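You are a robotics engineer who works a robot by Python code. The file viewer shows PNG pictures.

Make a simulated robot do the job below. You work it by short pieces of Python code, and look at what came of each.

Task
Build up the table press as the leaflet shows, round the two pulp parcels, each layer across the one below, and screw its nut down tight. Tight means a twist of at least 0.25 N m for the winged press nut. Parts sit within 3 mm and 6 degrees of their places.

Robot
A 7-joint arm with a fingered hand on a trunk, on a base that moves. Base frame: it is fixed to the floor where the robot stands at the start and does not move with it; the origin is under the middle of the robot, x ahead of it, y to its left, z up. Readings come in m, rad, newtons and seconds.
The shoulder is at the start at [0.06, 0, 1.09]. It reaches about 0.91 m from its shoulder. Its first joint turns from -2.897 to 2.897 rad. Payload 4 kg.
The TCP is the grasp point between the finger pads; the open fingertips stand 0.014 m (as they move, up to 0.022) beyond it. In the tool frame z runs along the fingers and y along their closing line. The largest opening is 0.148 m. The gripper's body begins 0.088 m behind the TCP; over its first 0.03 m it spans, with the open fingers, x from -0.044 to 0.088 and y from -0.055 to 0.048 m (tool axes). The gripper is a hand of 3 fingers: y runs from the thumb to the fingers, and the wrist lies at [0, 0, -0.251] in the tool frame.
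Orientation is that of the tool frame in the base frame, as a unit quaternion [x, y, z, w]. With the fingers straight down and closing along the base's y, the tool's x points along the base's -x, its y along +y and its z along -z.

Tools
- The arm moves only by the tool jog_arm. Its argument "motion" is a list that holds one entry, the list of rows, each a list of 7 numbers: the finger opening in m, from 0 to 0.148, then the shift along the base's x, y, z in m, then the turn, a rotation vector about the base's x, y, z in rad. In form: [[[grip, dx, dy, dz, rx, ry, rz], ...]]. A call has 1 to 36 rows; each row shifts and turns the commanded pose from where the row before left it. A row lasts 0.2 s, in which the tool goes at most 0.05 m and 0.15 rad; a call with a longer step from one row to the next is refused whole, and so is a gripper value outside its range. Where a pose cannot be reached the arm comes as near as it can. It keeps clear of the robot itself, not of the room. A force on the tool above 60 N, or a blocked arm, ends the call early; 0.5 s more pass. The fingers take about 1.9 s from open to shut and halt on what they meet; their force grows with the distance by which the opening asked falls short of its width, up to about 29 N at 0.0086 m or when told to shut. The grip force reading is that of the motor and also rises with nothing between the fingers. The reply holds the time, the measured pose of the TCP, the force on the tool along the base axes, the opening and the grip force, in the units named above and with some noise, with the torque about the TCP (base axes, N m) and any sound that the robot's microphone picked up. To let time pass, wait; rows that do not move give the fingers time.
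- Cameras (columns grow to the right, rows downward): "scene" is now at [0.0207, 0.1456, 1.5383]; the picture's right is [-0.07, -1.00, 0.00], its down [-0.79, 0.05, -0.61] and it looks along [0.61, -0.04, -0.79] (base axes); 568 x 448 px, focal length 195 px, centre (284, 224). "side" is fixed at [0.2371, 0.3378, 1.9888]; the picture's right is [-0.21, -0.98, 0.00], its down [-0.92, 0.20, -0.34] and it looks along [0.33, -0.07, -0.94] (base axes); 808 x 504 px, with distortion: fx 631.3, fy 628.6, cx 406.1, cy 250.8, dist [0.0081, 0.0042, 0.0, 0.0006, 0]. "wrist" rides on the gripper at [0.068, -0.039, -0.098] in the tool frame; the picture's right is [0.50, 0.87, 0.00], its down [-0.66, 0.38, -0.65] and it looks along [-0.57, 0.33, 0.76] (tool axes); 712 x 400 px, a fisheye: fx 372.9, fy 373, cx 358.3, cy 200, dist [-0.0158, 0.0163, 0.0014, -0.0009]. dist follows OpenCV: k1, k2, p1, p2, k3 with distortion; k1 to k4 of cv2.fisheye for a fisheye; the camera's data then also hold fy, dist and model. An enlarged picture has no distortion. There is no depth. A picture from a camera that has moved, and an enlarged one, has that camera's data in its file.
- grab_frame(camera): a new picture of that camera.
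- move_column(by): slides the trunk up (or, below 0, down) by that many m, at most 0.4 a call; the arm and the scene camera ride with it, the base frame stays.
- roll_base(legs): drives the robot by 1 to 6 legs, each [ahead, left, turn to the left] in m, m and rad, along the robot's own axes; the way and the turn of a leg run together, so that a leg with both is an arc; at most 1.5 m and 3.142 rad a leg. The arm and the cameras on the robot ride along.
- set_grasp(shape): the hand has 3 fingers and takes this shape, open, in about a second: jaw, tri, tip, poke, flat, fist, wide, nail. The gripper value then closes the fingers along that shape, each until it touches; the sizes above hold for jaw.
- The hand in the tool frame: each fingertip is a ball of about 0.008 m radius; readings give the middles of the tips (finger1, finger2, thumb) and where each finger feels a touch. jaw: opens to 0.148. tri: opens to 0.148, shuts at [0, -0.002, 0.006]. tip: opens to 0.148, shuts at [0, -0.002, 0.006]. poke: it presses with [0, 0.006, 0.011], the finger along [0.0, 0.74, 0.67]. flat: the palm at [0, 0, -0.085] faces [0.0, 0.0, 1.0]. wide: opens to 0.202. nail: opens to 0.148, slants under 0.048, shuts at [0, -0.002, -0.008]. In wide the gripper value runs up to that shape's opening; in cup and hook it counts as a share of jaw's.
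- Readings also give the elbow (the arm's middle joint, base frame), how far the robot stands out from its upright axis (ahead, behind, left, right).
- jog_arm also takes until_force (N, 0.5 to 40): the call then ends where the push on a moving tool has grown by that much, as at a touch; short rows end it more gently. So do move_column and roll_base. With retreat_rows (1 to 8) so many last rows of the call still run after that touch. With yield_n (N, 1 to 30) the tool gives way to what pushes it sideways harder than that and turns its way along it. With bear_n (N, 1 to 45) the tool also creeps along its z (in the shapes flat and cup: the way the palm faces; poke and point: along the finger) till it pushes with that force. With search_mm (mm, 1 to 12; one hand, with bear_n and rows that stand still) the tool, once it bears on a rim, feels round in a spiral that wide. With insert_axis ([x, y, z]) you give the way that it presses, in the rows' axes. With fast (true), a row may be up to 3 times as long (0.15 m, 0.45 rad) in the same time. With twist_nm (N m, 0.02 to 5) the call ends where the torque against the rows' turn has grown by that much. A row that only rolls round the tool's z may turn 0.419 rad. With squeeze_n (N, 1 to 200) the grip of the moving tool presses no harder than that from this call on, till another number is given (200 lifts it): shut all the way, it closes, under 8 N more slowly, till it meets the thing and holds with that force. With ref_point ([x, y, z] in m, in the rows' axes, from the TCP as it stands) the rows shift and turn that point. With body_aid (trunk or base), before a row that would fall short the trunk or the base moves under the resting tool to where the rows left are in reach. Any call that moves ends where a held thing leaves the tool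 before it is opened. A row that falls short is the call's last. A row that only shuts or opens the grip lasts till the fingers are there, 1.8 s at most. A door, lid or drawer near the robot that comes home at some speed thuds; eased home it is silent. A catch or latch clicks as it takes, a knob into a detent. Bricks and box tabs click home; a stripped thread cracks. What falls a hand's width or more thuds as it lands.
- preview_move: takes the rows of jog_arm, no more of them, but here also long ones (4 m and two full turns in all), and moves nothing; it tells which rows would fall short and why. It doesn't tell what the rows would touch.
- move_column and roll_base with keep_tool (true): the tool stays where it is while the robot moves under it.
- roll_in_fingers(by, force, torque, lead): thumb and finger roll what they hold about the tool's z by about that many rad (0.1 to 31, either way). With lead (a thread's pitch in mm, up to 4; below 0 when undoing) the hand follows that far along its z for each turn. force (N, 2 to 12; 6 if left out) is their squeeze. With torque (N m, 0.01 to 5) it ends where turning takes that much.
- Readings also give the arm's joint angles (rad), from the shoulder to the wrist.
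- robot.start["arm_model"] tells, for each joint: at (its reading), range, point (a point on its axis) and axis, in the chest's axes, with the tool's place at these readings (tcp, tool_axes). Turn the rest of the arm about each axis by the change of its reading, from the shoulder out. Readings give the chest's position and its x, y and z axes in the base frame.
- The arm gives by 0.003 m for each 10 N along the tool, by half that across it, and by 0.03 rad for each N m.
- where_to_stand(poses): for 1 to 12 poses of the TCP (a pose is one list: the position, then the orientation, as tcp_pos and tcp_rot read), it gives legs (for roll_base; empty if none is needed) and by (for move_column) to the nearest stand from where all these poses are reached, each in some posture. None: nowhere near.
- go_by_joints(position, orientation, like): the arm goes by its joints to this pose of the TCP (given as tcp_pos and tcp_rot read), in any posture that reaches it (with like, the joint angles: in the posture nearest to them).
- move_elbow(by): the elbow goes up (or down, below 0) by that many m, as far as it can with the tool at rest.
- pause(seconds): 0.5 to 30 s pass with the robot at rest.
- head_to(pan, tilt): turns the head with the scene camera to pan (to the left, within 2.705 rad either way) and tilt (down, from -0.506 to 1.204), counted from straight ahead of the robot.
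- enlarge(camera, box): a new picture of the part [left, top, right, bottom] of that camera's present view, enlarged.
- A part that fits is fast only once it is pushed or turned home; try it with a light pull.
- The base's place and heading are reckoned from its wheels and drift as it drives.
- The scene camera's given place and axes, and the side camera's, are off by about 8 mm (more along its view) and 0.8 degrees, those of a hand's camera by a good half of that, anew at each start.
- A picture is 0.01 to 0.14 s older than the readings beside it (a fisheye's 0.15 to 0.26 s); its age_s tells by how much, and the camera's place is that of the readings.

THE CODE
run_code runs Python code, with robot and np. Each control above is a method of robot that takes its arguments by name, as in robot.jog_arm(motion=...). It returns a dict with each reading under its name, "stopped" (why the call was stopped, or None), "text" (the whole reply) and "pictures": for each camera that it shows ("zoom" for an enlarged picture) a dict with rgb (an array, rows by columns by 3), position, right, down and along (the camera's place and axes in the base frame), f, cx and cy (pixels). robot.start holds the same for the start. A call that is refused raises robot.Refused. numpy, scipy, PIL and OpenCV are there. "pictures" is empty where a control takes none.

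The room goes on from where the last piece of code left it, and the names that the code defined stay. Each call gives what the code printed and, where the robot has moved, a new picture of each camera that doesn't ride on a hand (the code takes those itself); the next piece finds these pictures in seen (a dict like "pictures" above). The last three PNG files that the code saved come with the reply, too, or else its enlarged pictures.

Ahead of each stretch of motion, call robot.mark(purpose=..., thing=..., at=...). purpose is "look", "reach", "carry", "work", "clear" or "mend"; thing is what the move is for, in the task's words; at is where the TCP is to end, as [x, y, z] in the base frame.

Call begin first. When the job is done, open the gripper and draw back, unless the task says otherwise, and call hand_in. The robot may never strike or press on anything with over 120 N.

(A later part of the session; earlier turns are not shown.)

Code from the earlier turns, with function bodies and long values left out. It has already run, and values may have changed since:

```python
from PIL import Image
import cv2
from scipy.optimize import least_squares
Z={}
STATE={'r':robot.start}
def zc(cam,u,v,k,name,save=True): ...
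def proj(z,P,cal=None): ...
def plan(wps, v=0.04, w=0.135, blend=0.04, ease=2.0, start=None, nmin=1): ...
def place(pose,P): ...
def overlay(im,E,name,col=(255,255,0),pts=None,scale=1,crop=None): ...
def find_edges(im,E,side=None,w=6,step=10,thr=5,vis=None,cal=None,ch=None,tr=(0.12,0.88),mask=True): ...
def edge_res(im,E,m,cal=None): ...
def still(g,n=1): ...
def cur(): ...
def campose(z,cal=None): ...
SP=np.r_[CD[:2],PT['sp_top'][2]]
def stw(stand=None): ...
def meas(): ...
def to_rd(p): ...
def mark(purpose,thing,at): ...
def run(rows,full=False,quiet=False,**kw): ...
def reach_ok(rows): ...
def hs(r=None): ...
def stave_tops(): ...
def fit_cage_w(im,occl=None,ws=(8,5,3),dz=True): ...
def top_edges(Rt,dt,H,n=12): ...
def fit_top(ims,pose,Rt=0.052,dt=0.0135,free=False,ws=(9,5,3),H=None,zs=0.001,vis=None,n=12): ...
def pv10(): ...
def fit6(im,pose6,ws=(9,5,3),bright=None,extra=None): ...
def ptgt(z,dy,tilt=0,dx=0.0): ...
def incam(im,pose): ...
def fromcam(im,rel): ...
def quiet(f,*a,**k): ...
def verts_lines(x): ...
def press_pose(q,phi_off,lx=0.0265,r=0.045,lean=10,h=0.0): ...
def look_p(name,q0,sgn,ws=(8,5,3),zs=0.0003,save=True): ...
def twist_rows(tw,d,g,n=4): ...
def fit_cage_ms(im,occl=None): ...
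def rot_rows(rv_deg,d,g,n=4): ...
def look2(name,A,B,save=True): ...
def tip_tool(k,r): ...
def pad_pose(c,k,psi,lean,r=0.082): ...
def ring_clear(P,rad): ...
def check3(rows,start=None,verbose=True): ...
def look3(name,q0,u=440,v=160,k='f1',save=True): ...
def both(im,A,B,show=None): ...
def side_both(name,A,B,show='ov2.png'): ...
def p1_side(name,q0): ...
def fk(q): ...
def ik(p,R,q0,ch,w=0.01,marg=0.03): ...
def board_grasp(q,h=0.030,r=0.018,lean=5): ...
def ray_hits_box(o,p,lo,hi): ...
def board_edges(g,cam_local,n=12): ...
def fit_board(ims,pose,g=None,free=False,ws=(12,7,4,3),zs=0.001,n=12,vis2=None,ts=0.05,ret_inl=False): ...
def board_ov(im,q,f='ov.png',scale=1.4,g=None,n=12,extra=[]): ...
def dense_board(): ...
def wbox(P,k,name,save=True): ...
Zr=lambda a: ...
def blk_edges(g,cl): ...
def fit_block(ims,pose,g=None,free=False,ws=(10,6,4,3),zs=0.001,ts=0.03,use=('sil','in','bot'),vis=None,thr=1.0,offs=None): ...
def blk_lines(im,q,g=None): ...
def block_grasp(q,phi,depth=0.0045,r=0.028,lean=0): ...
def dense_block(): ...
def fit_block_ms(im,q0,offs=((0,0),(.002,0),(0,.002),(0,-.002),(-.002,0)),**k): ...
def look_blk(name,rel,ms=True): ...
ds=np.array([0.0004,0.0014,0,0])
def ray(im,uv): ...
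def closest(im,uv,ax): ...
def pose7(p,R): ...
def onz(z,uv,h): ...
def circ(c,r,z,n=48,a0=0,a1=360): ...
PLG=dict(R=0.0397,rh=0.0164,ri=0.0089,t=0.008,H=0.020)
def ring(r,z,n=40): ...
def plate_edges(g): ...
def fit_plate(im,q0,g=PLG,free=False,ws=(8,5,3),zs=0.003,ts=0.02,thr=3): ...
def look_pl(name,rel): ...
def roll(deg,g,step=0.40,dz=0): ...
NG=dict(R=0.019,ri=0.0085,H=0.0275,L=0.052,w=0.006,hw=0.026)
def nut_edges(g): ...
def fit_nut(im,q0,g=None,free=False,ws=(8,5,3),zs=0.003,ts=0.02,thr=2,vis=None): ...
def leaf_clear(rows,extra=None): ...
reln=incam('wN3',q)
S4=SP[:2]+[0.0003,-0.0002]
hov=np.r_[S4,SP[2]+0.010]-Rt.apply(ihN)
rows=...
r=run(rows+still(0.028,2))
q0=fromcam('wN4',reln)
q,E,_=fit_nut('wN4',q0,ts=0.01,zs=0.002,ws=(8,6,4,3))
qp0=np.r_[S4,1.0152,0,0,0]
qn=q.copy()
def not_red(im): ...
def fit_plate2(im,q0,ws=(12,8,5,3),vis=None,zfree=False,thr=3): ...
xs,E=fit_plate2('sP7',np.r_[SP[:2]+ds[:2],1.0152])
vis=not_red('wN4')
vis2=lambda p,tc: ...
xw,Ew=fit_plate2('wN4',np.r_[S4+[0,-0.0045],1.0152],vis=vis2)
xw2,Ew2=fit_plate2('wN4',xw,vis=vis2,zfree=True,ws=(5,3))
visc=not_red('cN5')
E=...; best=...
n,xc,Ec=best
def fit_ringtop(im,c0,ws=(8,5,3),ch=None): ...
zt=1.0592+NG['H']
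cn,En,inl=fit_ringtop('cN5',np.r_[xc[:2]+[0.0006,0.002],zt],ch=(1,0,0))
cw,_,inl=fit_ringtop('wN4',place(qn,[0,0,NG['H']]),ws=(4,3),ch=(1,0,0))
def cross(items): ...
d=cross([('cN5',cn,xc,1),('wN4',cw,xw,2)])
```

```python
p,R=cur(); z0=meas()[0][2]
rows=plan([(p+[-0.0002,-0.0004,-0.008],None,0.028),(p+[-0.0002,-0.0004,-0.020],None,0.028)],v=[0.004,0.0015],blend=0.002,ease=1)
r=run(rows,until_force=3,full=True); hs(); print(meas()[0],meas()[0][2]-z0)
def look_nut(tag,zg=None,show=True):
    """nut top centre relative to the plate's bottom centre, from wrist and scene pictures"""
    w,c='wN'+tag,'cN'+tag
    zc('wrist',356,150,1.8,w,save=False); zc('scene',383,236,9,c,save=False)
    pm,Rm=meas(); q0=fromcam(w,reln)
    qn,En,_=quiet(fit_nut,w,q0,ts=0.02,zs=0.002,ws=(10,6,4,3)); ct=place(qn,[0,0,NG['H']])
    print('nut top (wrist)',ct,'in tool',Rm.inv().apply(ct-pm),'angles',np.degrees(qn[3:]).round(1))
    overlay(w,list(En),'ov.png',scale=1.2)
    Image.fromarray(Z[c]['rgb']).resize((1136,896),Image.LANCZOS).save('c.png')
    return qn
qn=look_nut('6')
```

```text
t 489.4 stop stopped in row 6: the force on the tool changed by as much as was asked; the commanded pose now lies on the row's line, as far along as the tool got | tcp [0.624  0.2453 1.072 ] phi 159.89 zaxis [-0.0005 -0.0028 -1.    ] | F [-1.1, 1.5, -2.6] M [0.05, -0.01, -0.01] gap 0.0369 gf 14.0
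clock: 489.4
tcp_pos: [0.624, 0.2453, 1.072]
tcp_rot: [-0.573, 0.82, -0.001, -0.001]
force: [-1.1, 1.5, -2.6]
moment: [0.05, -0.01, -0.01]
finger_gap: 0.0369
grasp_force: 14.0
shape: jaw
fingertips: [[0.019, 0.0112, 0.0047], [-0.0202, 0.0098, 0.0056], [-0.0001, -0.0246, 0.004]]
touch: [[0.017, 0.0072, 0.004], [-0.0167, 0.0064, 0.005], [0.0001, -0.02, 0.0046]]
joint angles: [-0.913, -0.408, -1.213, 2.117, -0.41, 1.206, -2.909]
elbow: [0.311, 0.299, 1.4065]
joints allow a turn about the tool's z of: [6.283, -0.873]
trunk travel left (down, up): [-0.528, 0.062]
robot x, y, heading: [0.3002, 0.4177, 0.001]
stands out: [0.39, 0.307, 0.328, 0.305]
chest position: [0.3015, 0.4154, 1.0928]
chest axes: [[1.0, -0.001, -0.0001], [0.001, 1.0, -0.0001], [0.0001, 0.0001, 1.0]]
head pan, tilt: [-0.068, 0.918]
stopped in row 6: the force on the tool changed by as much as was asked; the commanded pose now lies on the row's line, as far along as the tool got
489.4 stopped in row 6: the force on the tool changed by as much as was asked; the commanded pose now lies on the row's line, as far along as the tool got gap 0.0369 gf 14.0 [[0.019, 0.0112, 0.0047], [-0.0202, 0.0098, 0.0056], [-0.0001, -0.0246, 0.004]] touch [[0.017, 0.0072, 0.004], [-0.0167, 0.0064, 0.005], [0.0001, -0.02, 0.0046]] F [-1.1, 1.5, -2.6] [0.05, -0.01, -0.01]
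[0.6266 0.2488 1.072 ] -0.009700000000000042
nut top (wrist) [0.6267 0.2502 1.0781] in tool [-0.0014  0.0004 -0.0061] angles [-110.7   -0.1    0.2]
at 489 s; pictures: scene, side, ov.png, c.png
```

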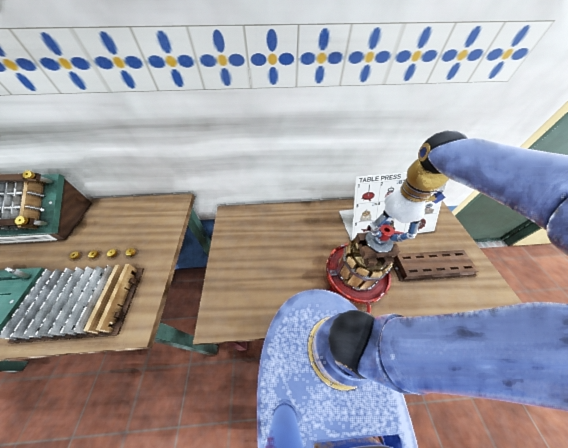

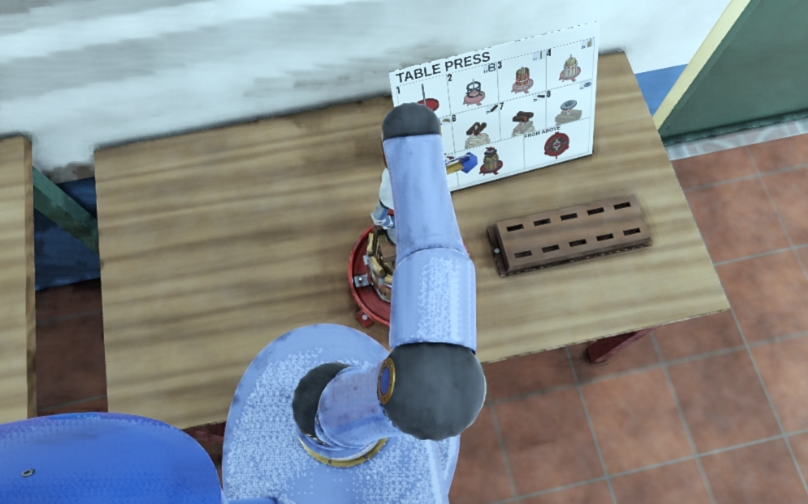

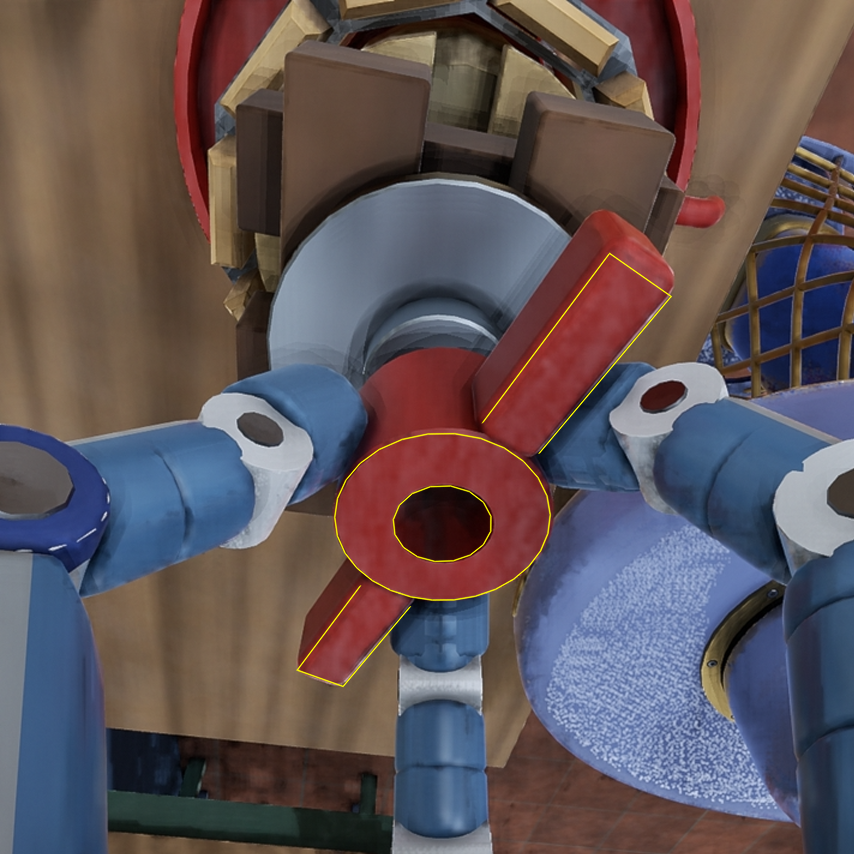

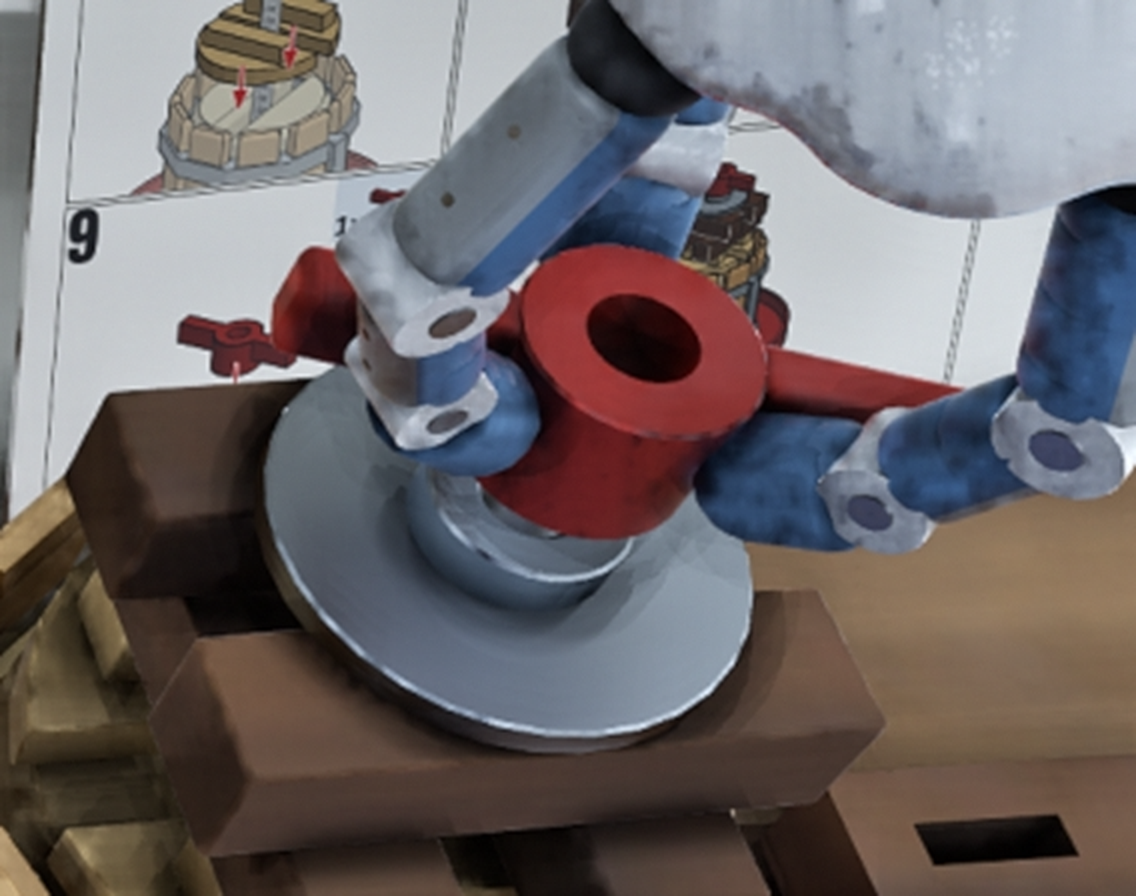

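```python
def cross_nut(tag,qn):
    w,c='wN'+tag,'cN'+tag
    vis=not_red(w); x0=np.r_[place(qn,[0,0,0])[:2],1.0152]
    cands=[]
    for dx,dy in ((0,0),(0,-.003),(0,.003),(.003,0),(-.003,0)):
        v2=lambda p,tc: vis(p,tc) and proj(w,p)[1]<300
        x,E=quiet(fit_plate2,w,x0+[dx,dy,0],vis=v2,ws=(10,6,4,3)); m=find_edges(w,E,None,w=2,step=6,thr=3,tr=(0.25,0.75),vis=v2); cands.append((int((np.abs(edge_res(w,E,m))<0.8).sum()),x,E))
    nw,xw_,Ew=max(cands,key=lambda a:a[0])
    xc_,Ec=quiet(fit_plate2,c,xc,vis=not_red(c),ws=(5,3))
    ct=place(qn,[0,0,NG['H']]); cn,En,inl=fit_ringtop(c,np.r_[xc_[:2]+[0.0015,-0.0005],ct[2]],ch=(1,0,0),ws=(12,8,5,3))
    cw,Enw,inw=fit_ringtop(w,ct,ws=(4,3),ch=(1,0,0))
    d=cross([(c,cn,xc_,1),(w,cw,xw_,2)]); print('inl',nw,inl,inw,'wrist only',cw-xw_,'crossed',d,'gap to plate hub',round(d[2]-NG['H']-0.020,4))
    overlay(w,list(Ew)+list(Enw),'ov.png',scale=1.2); overlay(c,list(Ec)+list(En),'c.png',scale=1.7); return d
d=cross_nut('6',qn)
r=robot.pause(seconds=0.6); STATE['r']=r; hs()
```

```text
inl 41 46 43 wrist only [-0.0011  0.0032  0.0629] crossed [-0.0007  0.001   0.0657] gap to plate hub 0.018
490.0 None gap 0.0368 gf 14.1 [[0.019, 0.0112, 0.0047], [-0.0196, 0.0116, 0.0046], [-0.0001, -0.0246, 0.004]] touch [[0.0185, 0.0072, 0.005], [-0.0168, 0.007, 0.0052], [0.0005, -0.0203, 0.0059]] F [-1.87, 1.0, -2.71] [0.05, 0.02, 0.0]
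at 490 s; pictures: scene, side, ov.png, c.png
```

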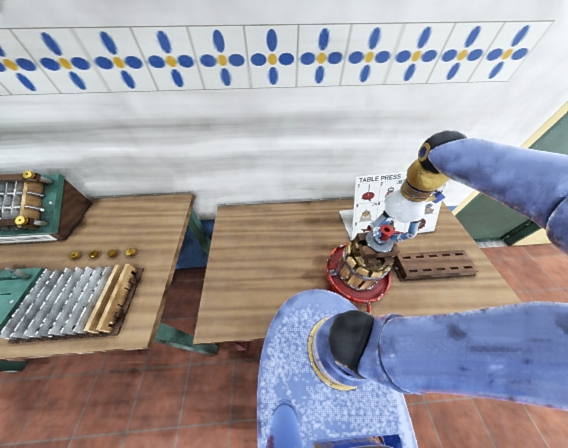

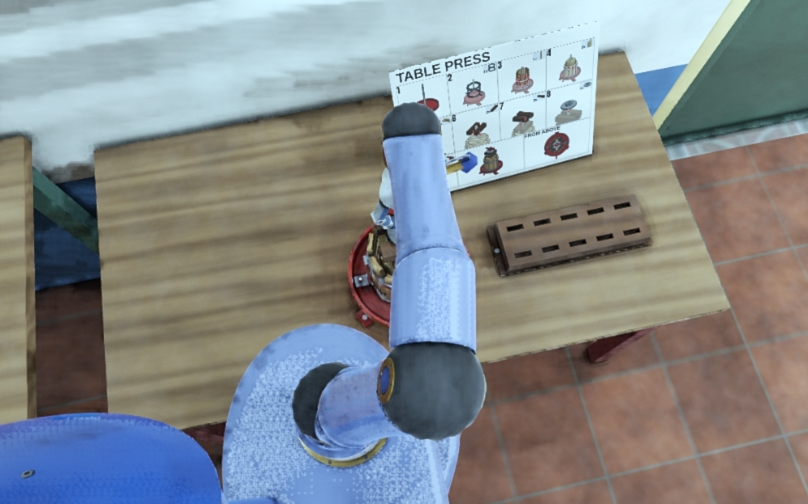

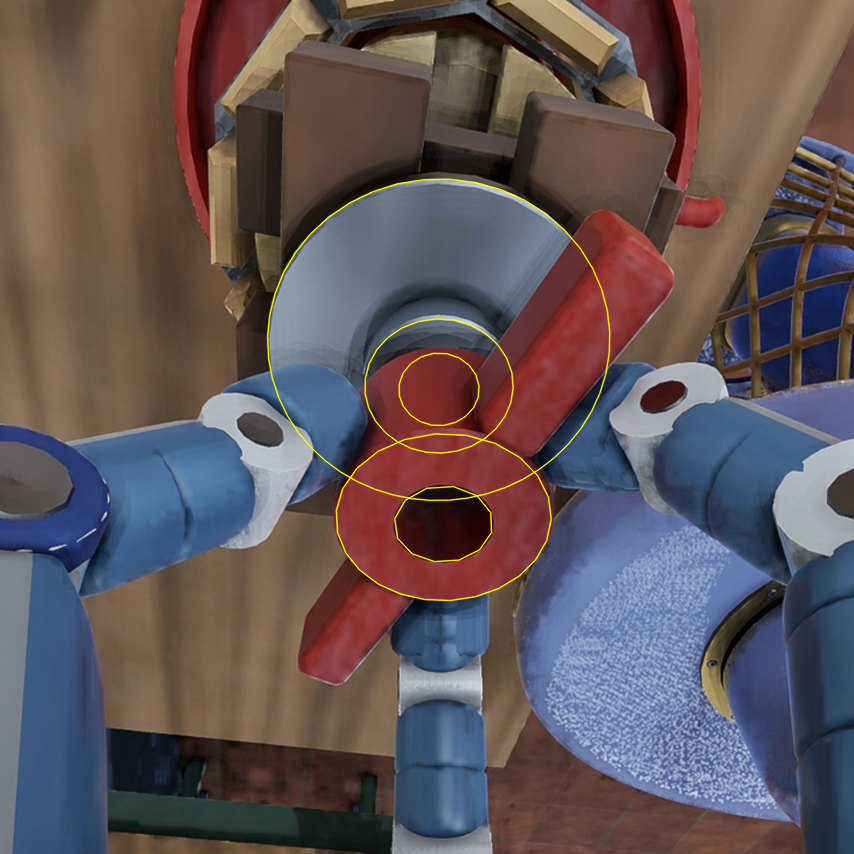

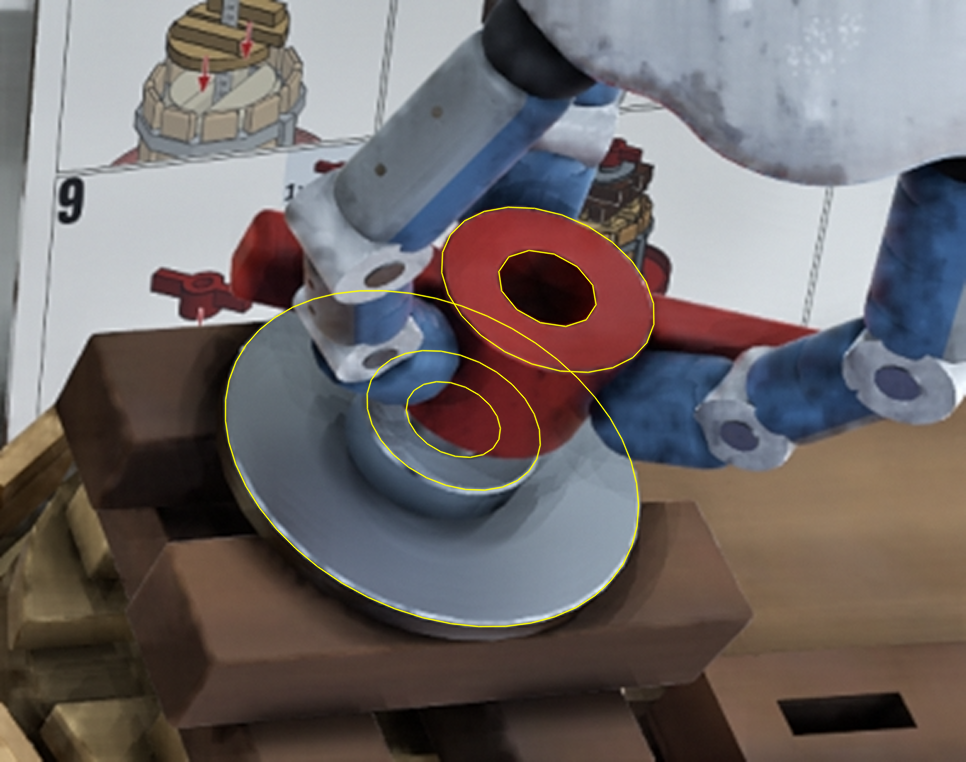

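```python
AX=np.array([0.0007,-0.0014,0])
def refp(): return [float(v) for v in (stw()[1].inv()*meas()[1]).apply(AX)]
def turn_rows(deg,g,vmax=0.36,ramp=(0.12,0.24),down=(0.24,0.12)):
    a=abs(np.radians(deg)); s=np.sign(deg); n=max(int(np.ceil((a-sum(ramp)-sum(down))/vmax)),0)
    st=np.array(list(ramp)+[vmax]*n+list(down)); st*=a/st.sum(); return [[g,0,0,0,0,0,float(s*x)] for x in st]
def phi_now():
    y=meas()[1].apply([0,1,0]); return np.degrees(np.arctan2(y[1],y[0]))
zN0=meas()[0][2]
mark('work','winged press nut',meas()[0]-[0,0,0.004])
rows=[[0.028,-0.0004,0.0002,0,0,0,0],[0.028,-0.0003,0.0002,0,0,0,-0.05]]+turn_rows(-117,0.028,vmax=0.25,ramp=(0.12,0.2),down=(0.15,))+still(0.028,2)
r=run(rows,quiet=True,bear_n=3,twist_nm=0.15,ref_point=refp()); hs(); print(meas()[0],meas()[0][2]-zN0,phi_now(),r.get('sound'),[l for l in r['text'].split('\n') if ':' not in l or 'sound' in l])
qn=look_nut('7')
```

```text
492.9 None gap 0.0366 gf 14.5 [[0.021, 0.0099, 0.0049], [-0.0193, 0.0098, 0.0053], [0.0003, -0.0256, 0.0046]] touch [[0.0178, 0.0064, 0.0047], [-0.0175, 0.0055, 0.0056], [0.001, -0.0207, 0.0049]] F [-1.06, -0.76, -0.2] [0.03, 0.02, 0.03]
[0.6284 0.2494 1.0706] -0.0014000000000000679 39.95528066569067 None []
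nut top (wrist) [0.6284 0.2488 1.0762] in tool [-0.0005 -0.0004 -0.0056] angles [129.4   1.   -1.3]
at 493 s; pictures: scene, side, ov.png, c.png
```

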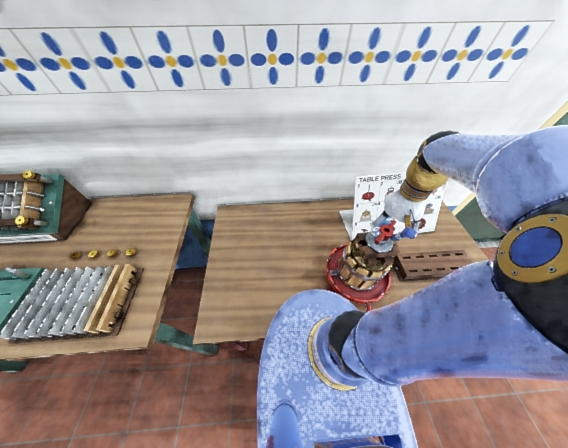

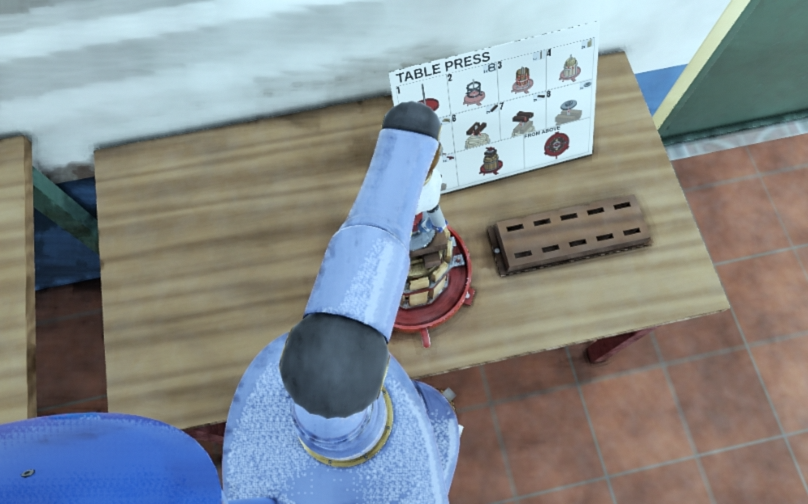

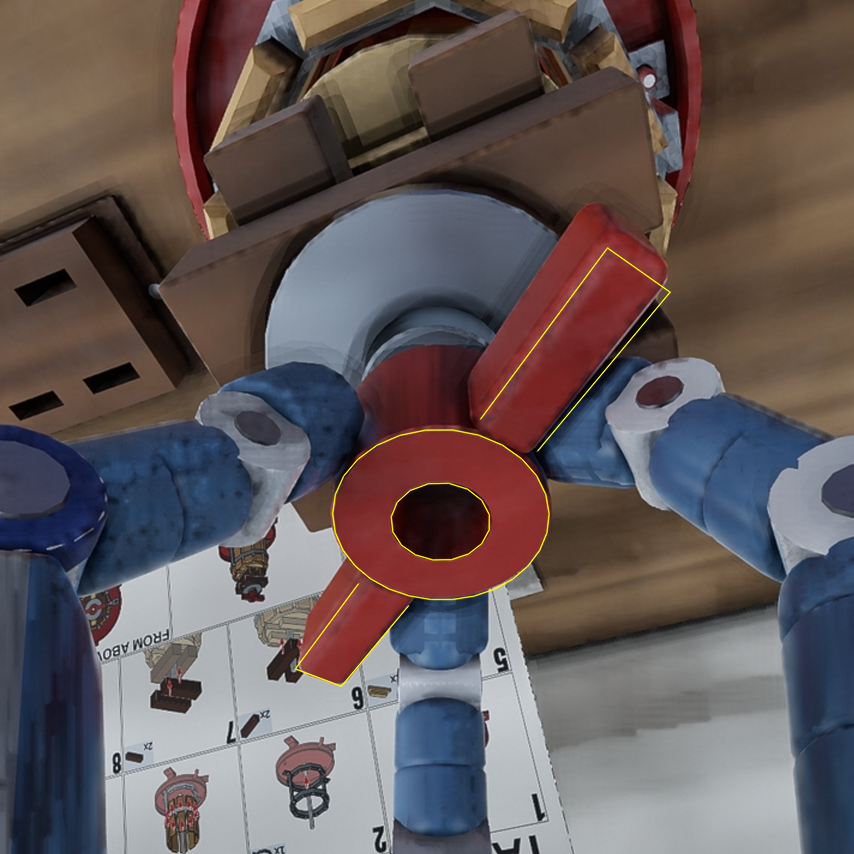

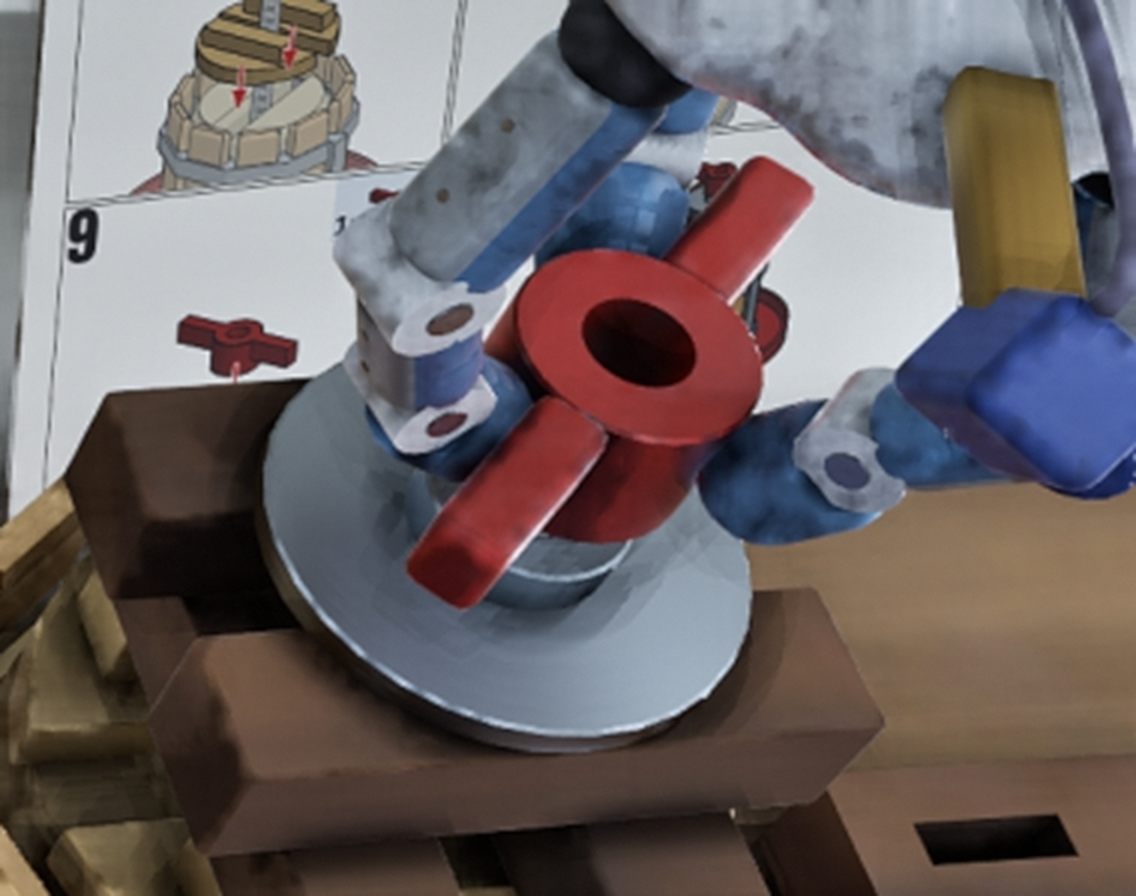

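```python
def ext(r): return [l for l in r['text'].split('\n') if ':' not in l or 'sound' in l]
rows=turn_rows(-240,0.028)+still(0.028,2)
if reach_ok(rows):
    r=run(rows,quiet=True,bear_n=3,twist_nm=0.2,ref_point=refp()); hs(); print(meas()[0],meas()[0][2]-zN0,phi_now(),r['joint angles'],ext(r))
    qn=look_nut('8')
    d=cross_nut('8',qn)
```

```text
496.4 None gap 0.0368 gf 14.1 [[0.0204, 0.0109, 0.0049], [-0.0193, 0.0098, 0.0053], [-0.0005, -0.0247, 0.0056]] touch [[0.0178, 0.0067, 0.004], [-0.0171, 0.0053, 0.0046], [0.0004, -0.0197, 0.0045]] F [-0.39, 0.38, 0.38] [0.01, -0.01, 0.0]
[0.6259 0.2494 1.0684] -0.0036000000000000476 160.0037536332925 [0.058, -0.101, -0.48, 2.126, -0.056, 1.105, 2.983] []
nut top (wrist) [0.6254 0.2505 1.0733] in tool [-0.0009  0.0009 -0.0049] angles [-110.2    0.3    0.5]
inl 45 47 41 wrist only [-0.0014  0.0034  0.0581] crossed [-0.0007  0.0008  0.0615] gap to plate hub 0.0138
at 496 s; pictures: scene, side, ov.png, c.png
```

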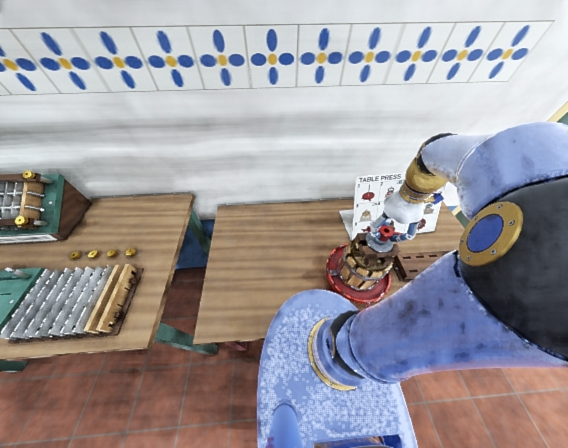

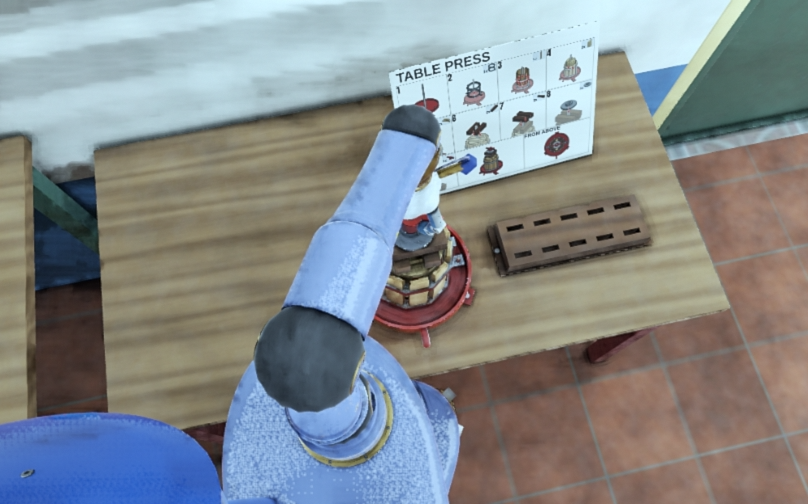

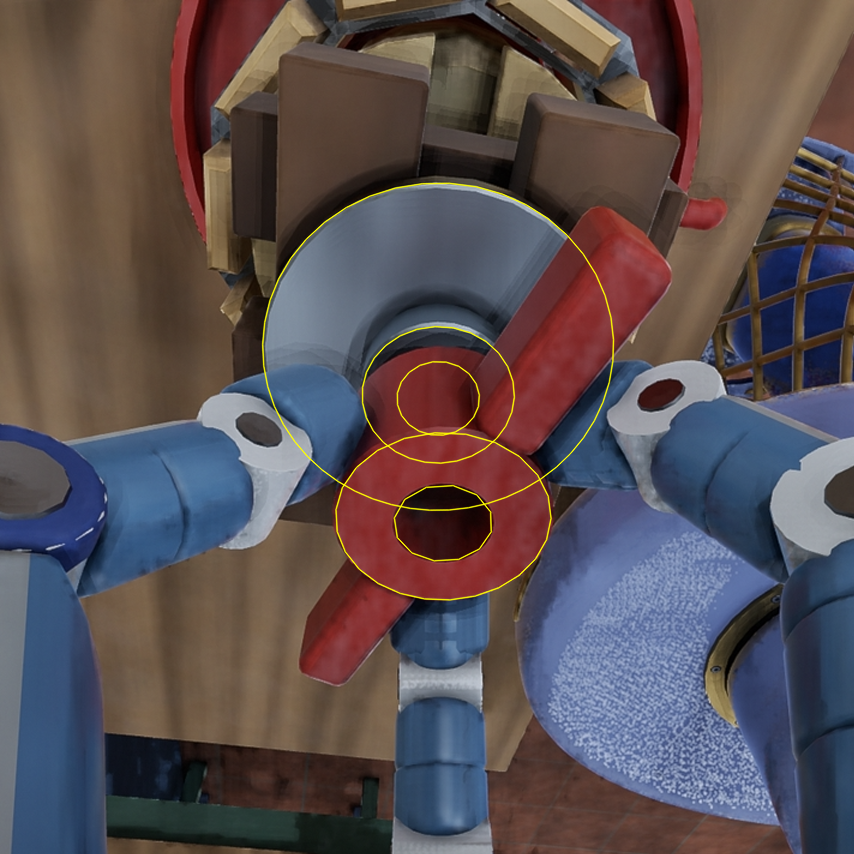

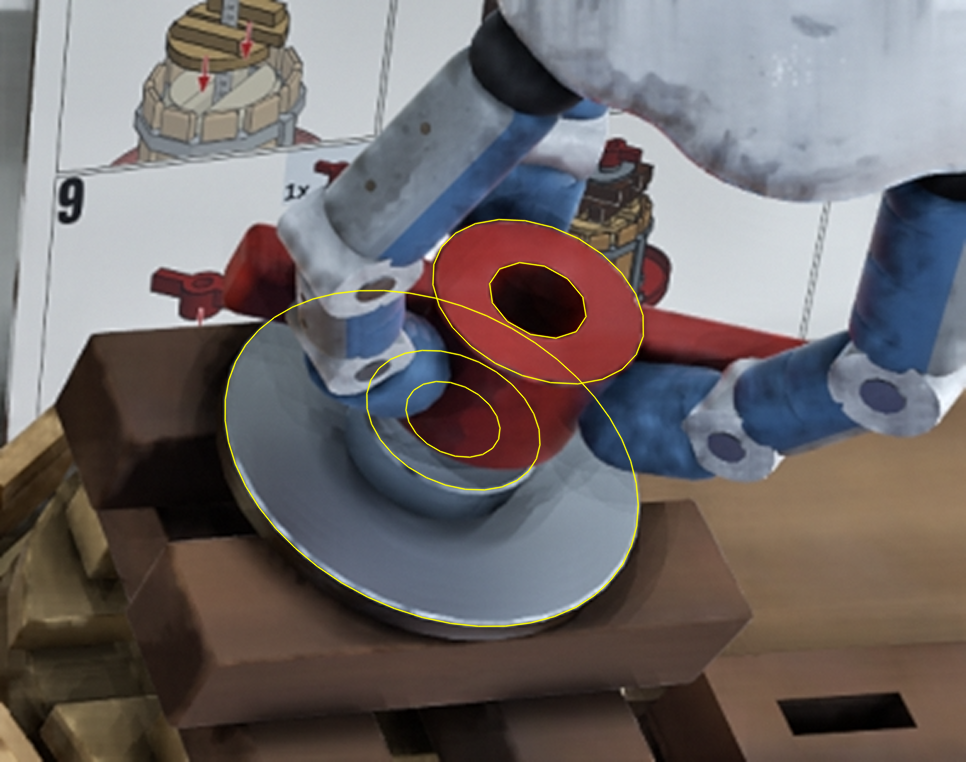

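```python
def unwind(deg=360,dz=0.0007,G=0.124):
    rows=turn_rows(deg,G,vmax=0.41,ramp=(0.13,0.28),down=(0.28,0.12)); rows[0]=list(rows[0]); rows[0][3]=dz
    assert max(abs(r_[6]) for r_ in rows)<0.419
    if not reach_ok(rows): return None
    mark('reach','winged press nut',meas()[0])
    r=run(still(G,1),quiet=True); hs()
    if r['finger_gap']<G-0.006 or r.get('touch'): print('not open'); return None
    r=run(rows,quiet=True,twist_nm=0.15); STATE['est']=meas(); hs(); print(meas()[0],phi_now(),r['joint angles'],ext(r)); return r
r=unwind()
qn=look_nut('9')
```

```text
498.6 None gap 0.1233 gf 0.0 [[0.0602, 0.0352, 0.0062], [-0.0596, 0.0352, 0.0064], [0.0005, -0.0704, 0.006]] touch None F [-0.13, -0.05, 0.23] [0.02, -0.01, 0.01]
502.6 None gap 0.1233 gf 0.1 [[0.0602, 0.0352, 0.0062], [-0.0596, 0.0352, 0.0064], [0.0005, -0.0704, 0.006]] touch None F [0.3, -0.5, -0.2] [-0.01, 0.01, 0.02]
[0.6274 0.2515 1.0672] 160.16322885856619 [-0.836, -0.314, -1.203, 2.122, -0.319, 1.159, -3.011] []
nut top (wrist) [0.6265 0.2518 1.0728] in tool [-0.      0.001  -0.0055] angles [-110.5    0.7   -0.8]
at 503 s; pictures: scene, side, ov.png, c.png
```

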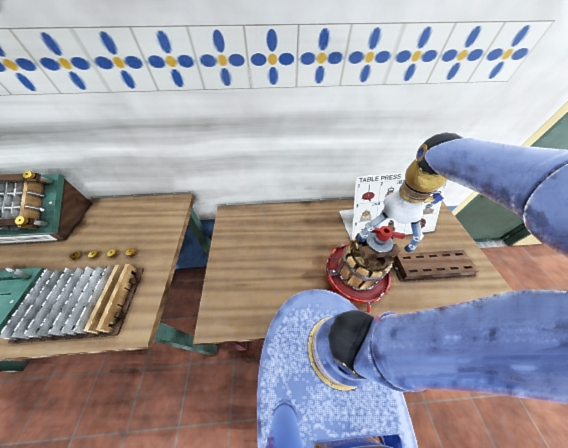

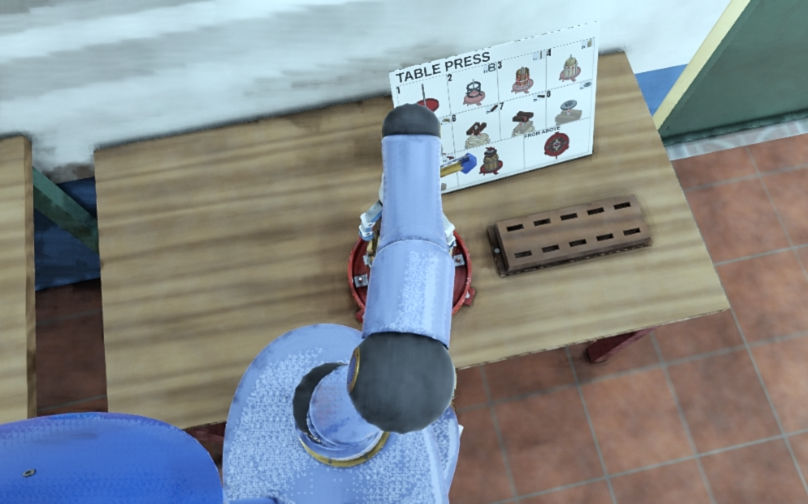

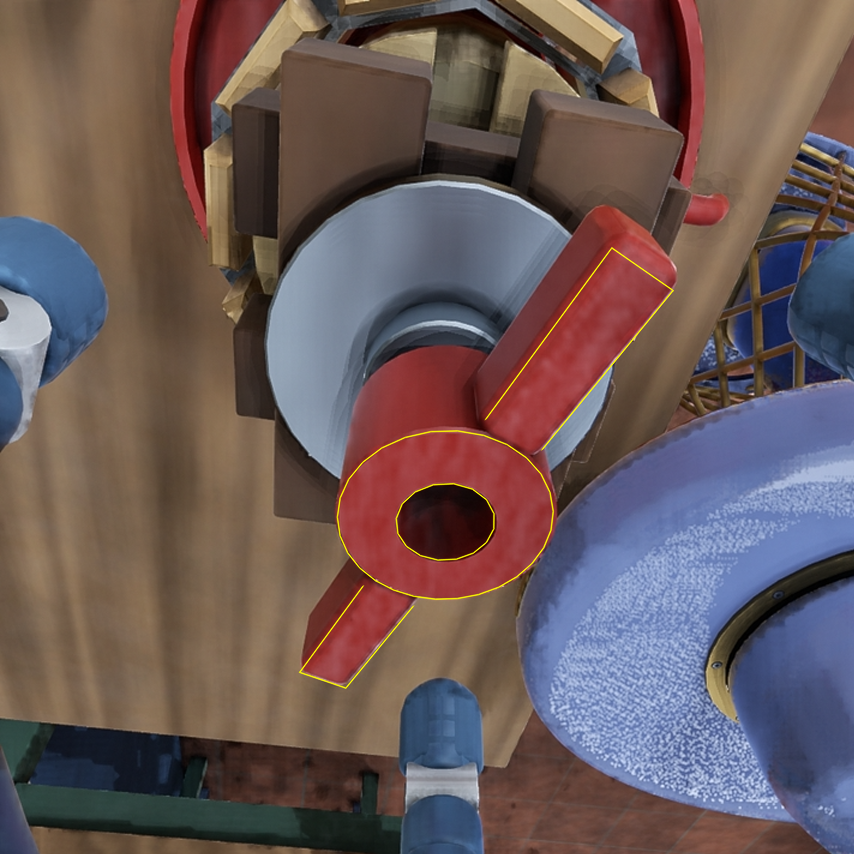

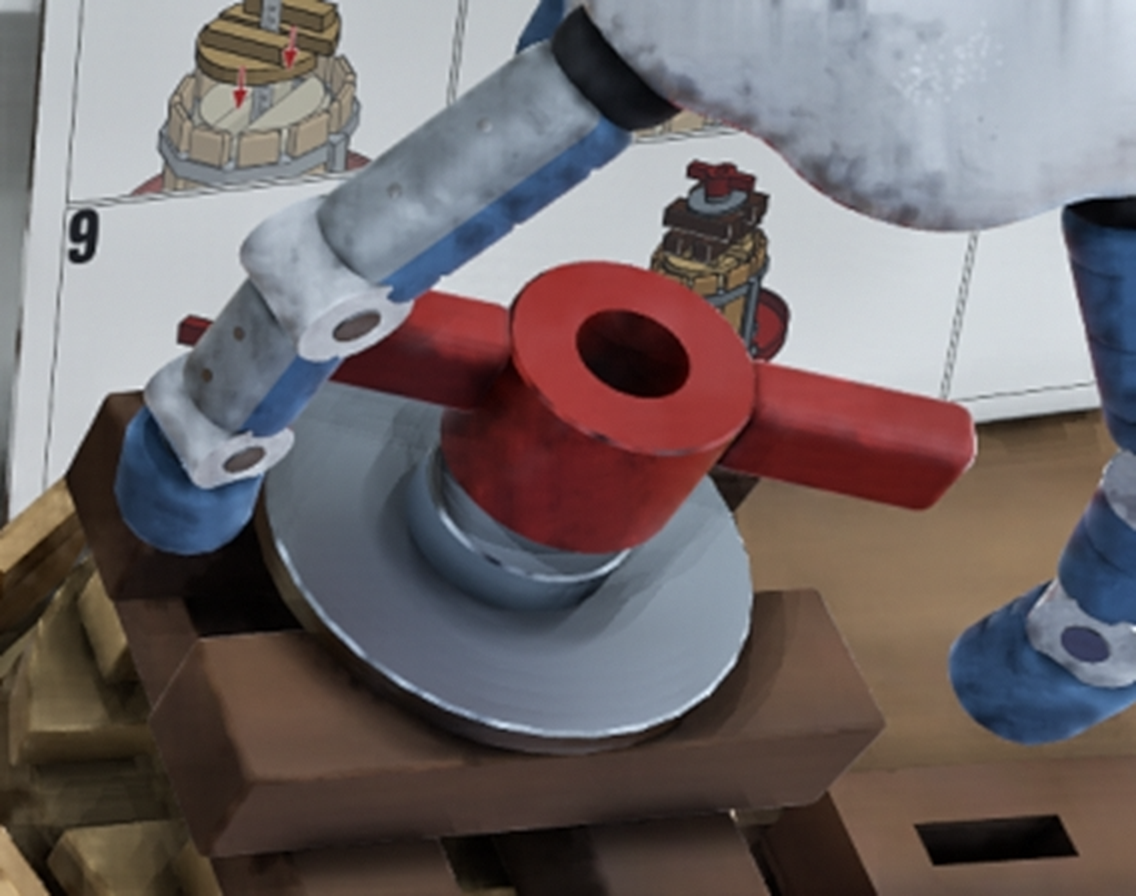

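```python
def stroke(deg=360,tw=0.2,sq=14,vmax=0.38,bear=2.5):
    rows=turn_rows(-deg,0.028,vmax=vmax)+still(0.028,2)
    if not reach_ok(rows): return None
    mark('work','winged press nut',meas()[0]-[0,0,0.004*deg/360])
    r=run(still(0.028,2),quiet=True,squeeze_n=sq); hs()
    if not r.get('touch') or any(t is None for t in r['touch']) or r['finger_gap']>0.042: print('grip?'); return None
    z=meas()[0][2]
    r=run(rows,quiet=True,bear_n=bear,twist_nm=tw,ref_point=refp()); hs(); print(meas()[0],meas()[0][2]-z,phi_now(),r['joint angles'],ext(r)); return r
r=stroke()
qn=look_nut('10'); d=cross_nut('10',qn)
```

```text
505.1 None gap 0.0377 gf 13.4 [[0.0208, 0.0116, 0.006], [-0.0187, 0.0099, 0.0046], [-0.0006, -0.0263, 0.0047]] touch [[0.0156, 0.0088, 0.0059], [-0.0142, 0.0078, 0.0052], [0.0014, -0.0206, 0.0043]] F [-0.91, -0.11, 0.05] [-0.01, 0.01, 0.03]
509.4 None gap 0.0386 gf 13.9 [[0.0203, 0.0115, 0.0052], [-0.0187, 0.0099, 0.0046], [-0.0006, -0.0263, 0.0047]] touch [[0.0163, 0.0081, 0.005], [-0.0131, 0.0079, 0.0049], [0.0019, -0.0213, 0.0036]] F [-2.24, 0.92, 2.32] [0.0, 0.07, 0.06]
[0.6261 0.2508 1.0621] -0.0040999999999999925 159.7502939219393 [0.068, -0.093, -0.473, 2.138, -0.049, 1.089, 2.981] []
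nut top (wrist) [0.6266 0.2513 1.0701] in tool [-0.0007 -0.0003 -0.008 ] angles [-110.9   -0.    -0.2]
inl 36 47 41 wrist only [-0.0013  0.0033  0.0549] crossed [-0.0008  0.001   0.0577] gap to plate hub 0.01
at 509 s; pictures: scene, side, ov.png, c.png
```

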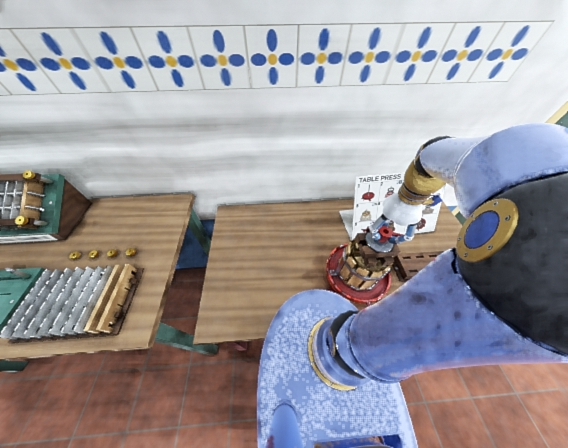

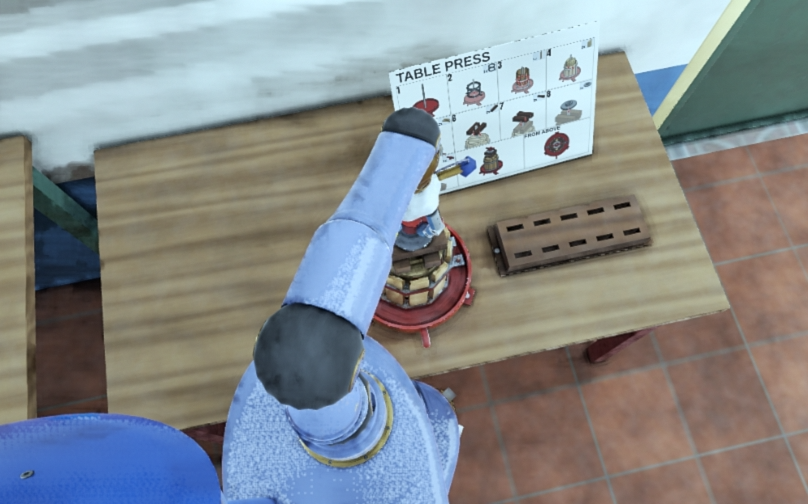

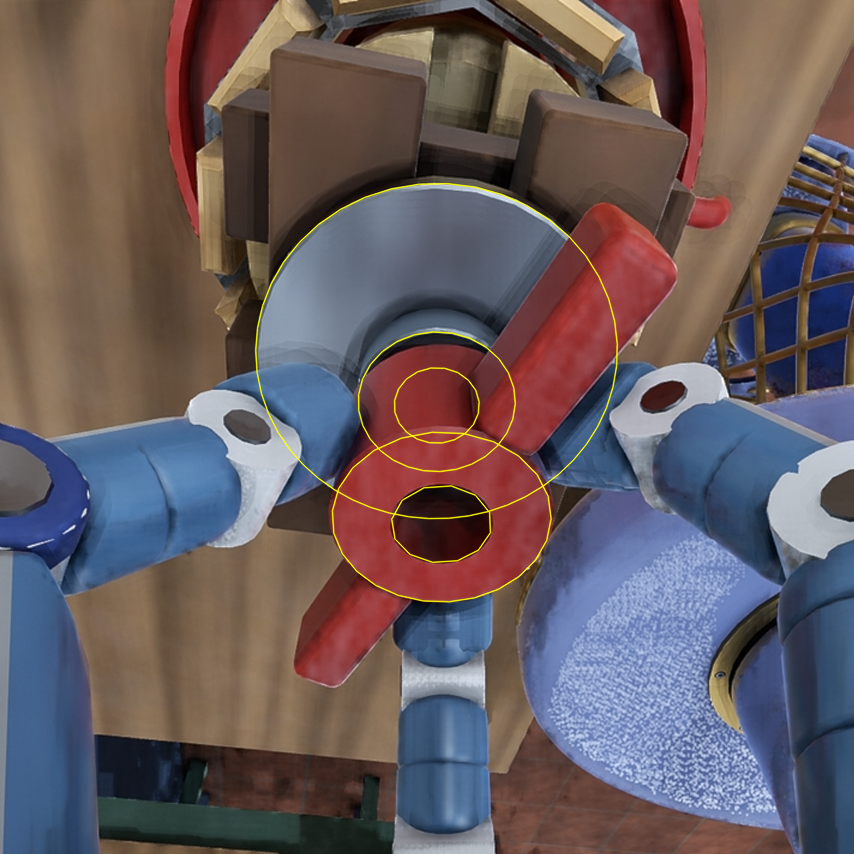

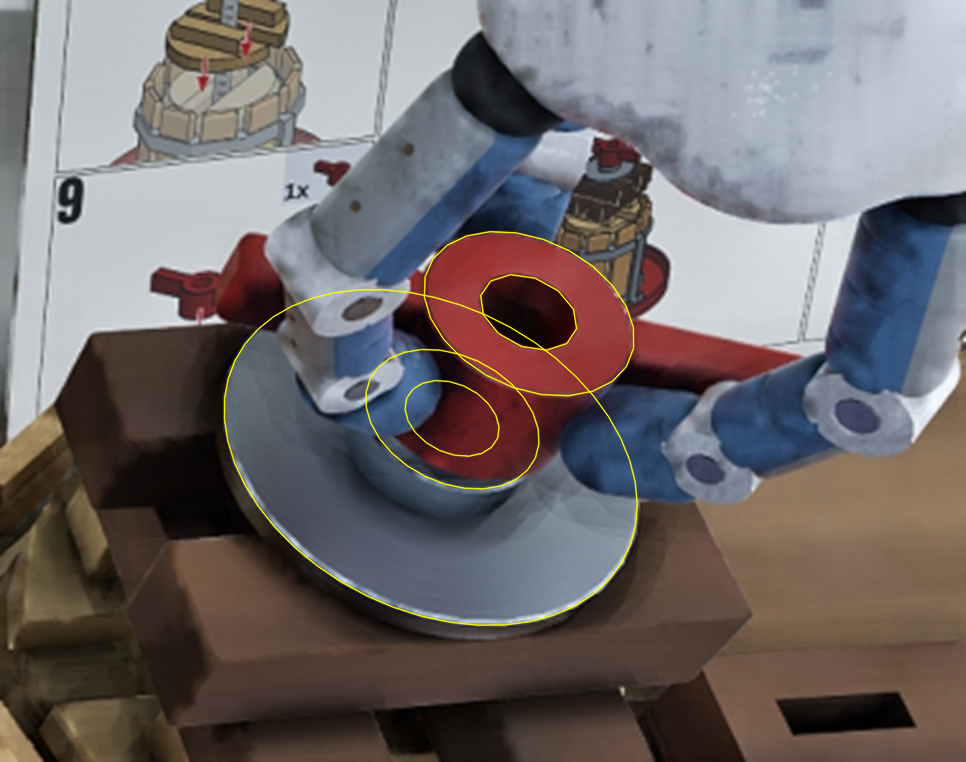

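```python
def unwind(deg=360,sh=(0,0,0.0007),G=0.122):
    rows=turn_rows(deg,G,vmax=0.41,ramp=(0.13,0.28),down=(0.28,0.12)); rows[0]=list(rows[0]); rows[0][1:4]=sh
    assert max(abs(r_[6]) for r_ in rows)<0.419
    if not reach_ok(rows): return None
    mark('reach','winged press nut',meas()[0]+sh)
    r=run(still(G,1),quiet=True); hs()
    if r['finger_gap']<G-0.006 or r.get('touch'): print('not open'); return None
    r=run(rows,quiet=True,twist_nm=0.15); STATE['est']=meas(); hs(); print(meas()[0],phi_now(),r['joint angles'],ext(r)); return r
r=unwind(sh=(-0.0006,0.0002,0.002))
qn=look_nut('11')
pm,Rm=meas(); t=Rm.inv().apply(place(qn,[0,0,NG['H']])-pm); dphi=(np.degrees(qn[3])-90-phi_now()+90)%180-90
if r and not r['stopped'] and np.hypot(t[0],t[1])<0.003 and -0.010<t[2]<-0.002 and abs(dphi)<4:
    r=stroke()
    qn=look_nut('12'); d=cross_nut('12',qn)
```

```text
511.4 None gap 0.122 gf 0.0 [[0.0588, 0.0337, 0.0063], [-0.0605, 0.035, 0.007], [0.0004, -0.0695, 0.0059]] touch None F [-0.65, 0.04, 0.93] [-0.01, -0.01, 0.03]
515.5 None gap 0.1221 gf 0.0 [[0.06, 0.0345, 0.0057], [-0.0597, 0.0351, 0.006], [0.0004, -0.0695, 0.0059]] touch None F [-0.5, 0.8, -0.3] [-0.02, 0.0, -0.01]
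[0.6256 0.2505 1.0635] 160.16314550482267 [-0.833, -0.312, -1.201, 2.136, -0.325, 1.143, -3.005] []
nut top (wrist) [0.6273 0.2511 1.0705] in tool [-0.0012 -0.0014 -0.007 ] angles [-110.6   -0.9   -0.5]
518.0 None gap 0.0391 gf 14.4 [[0.0198, 0.0106, 0.0059], [-0.019, 0.01, 0.005], [0.0002, -0.026, 0.0036]] touch [[0.0169, 0.0097, 0.0045], [-0.0136, 0.0077, 0.0048], [0.002, -0.0201, 0.0045]] F [-0.72, -0.17, 0.01] [0.01, 0.01, 0.03]
522.7 None gap 0.0384 gf 13.7 [[0.0201, 0.0116, 0.005], [-0.0184, 0.0108, 0.0055], [0.0002, -0.026, 0.0036]] touch [[0.0158, 0.01, 0.0049], [-0.0128, 0.0091, 0.0053], [0.0026, -0.0206, 0.0038]] F [-1.7, 0.41, 2.71] [-0.03, 0.01, 0.03]
[0.6261 0.2502 1.0584] -0.0033000000000000806 159.65618186278584 [0.045, -0.087, -0.496, 2.145, -0.049, 1.077, 2.981] []
nut top (wrist) [0.6269 0.2499 1.0665] in tool [-0.0001 -0.0008 -0.0081] angles [-111.4   -0.4    0.5]
inl 30 48 35 wrist only [-0.0011  0.0029  0.0513] crossed [-0.0008  0.0009  0.0537] gap to plate hub 0.006
at 523 s; pictures: scene, side, ov.png, c.png
```

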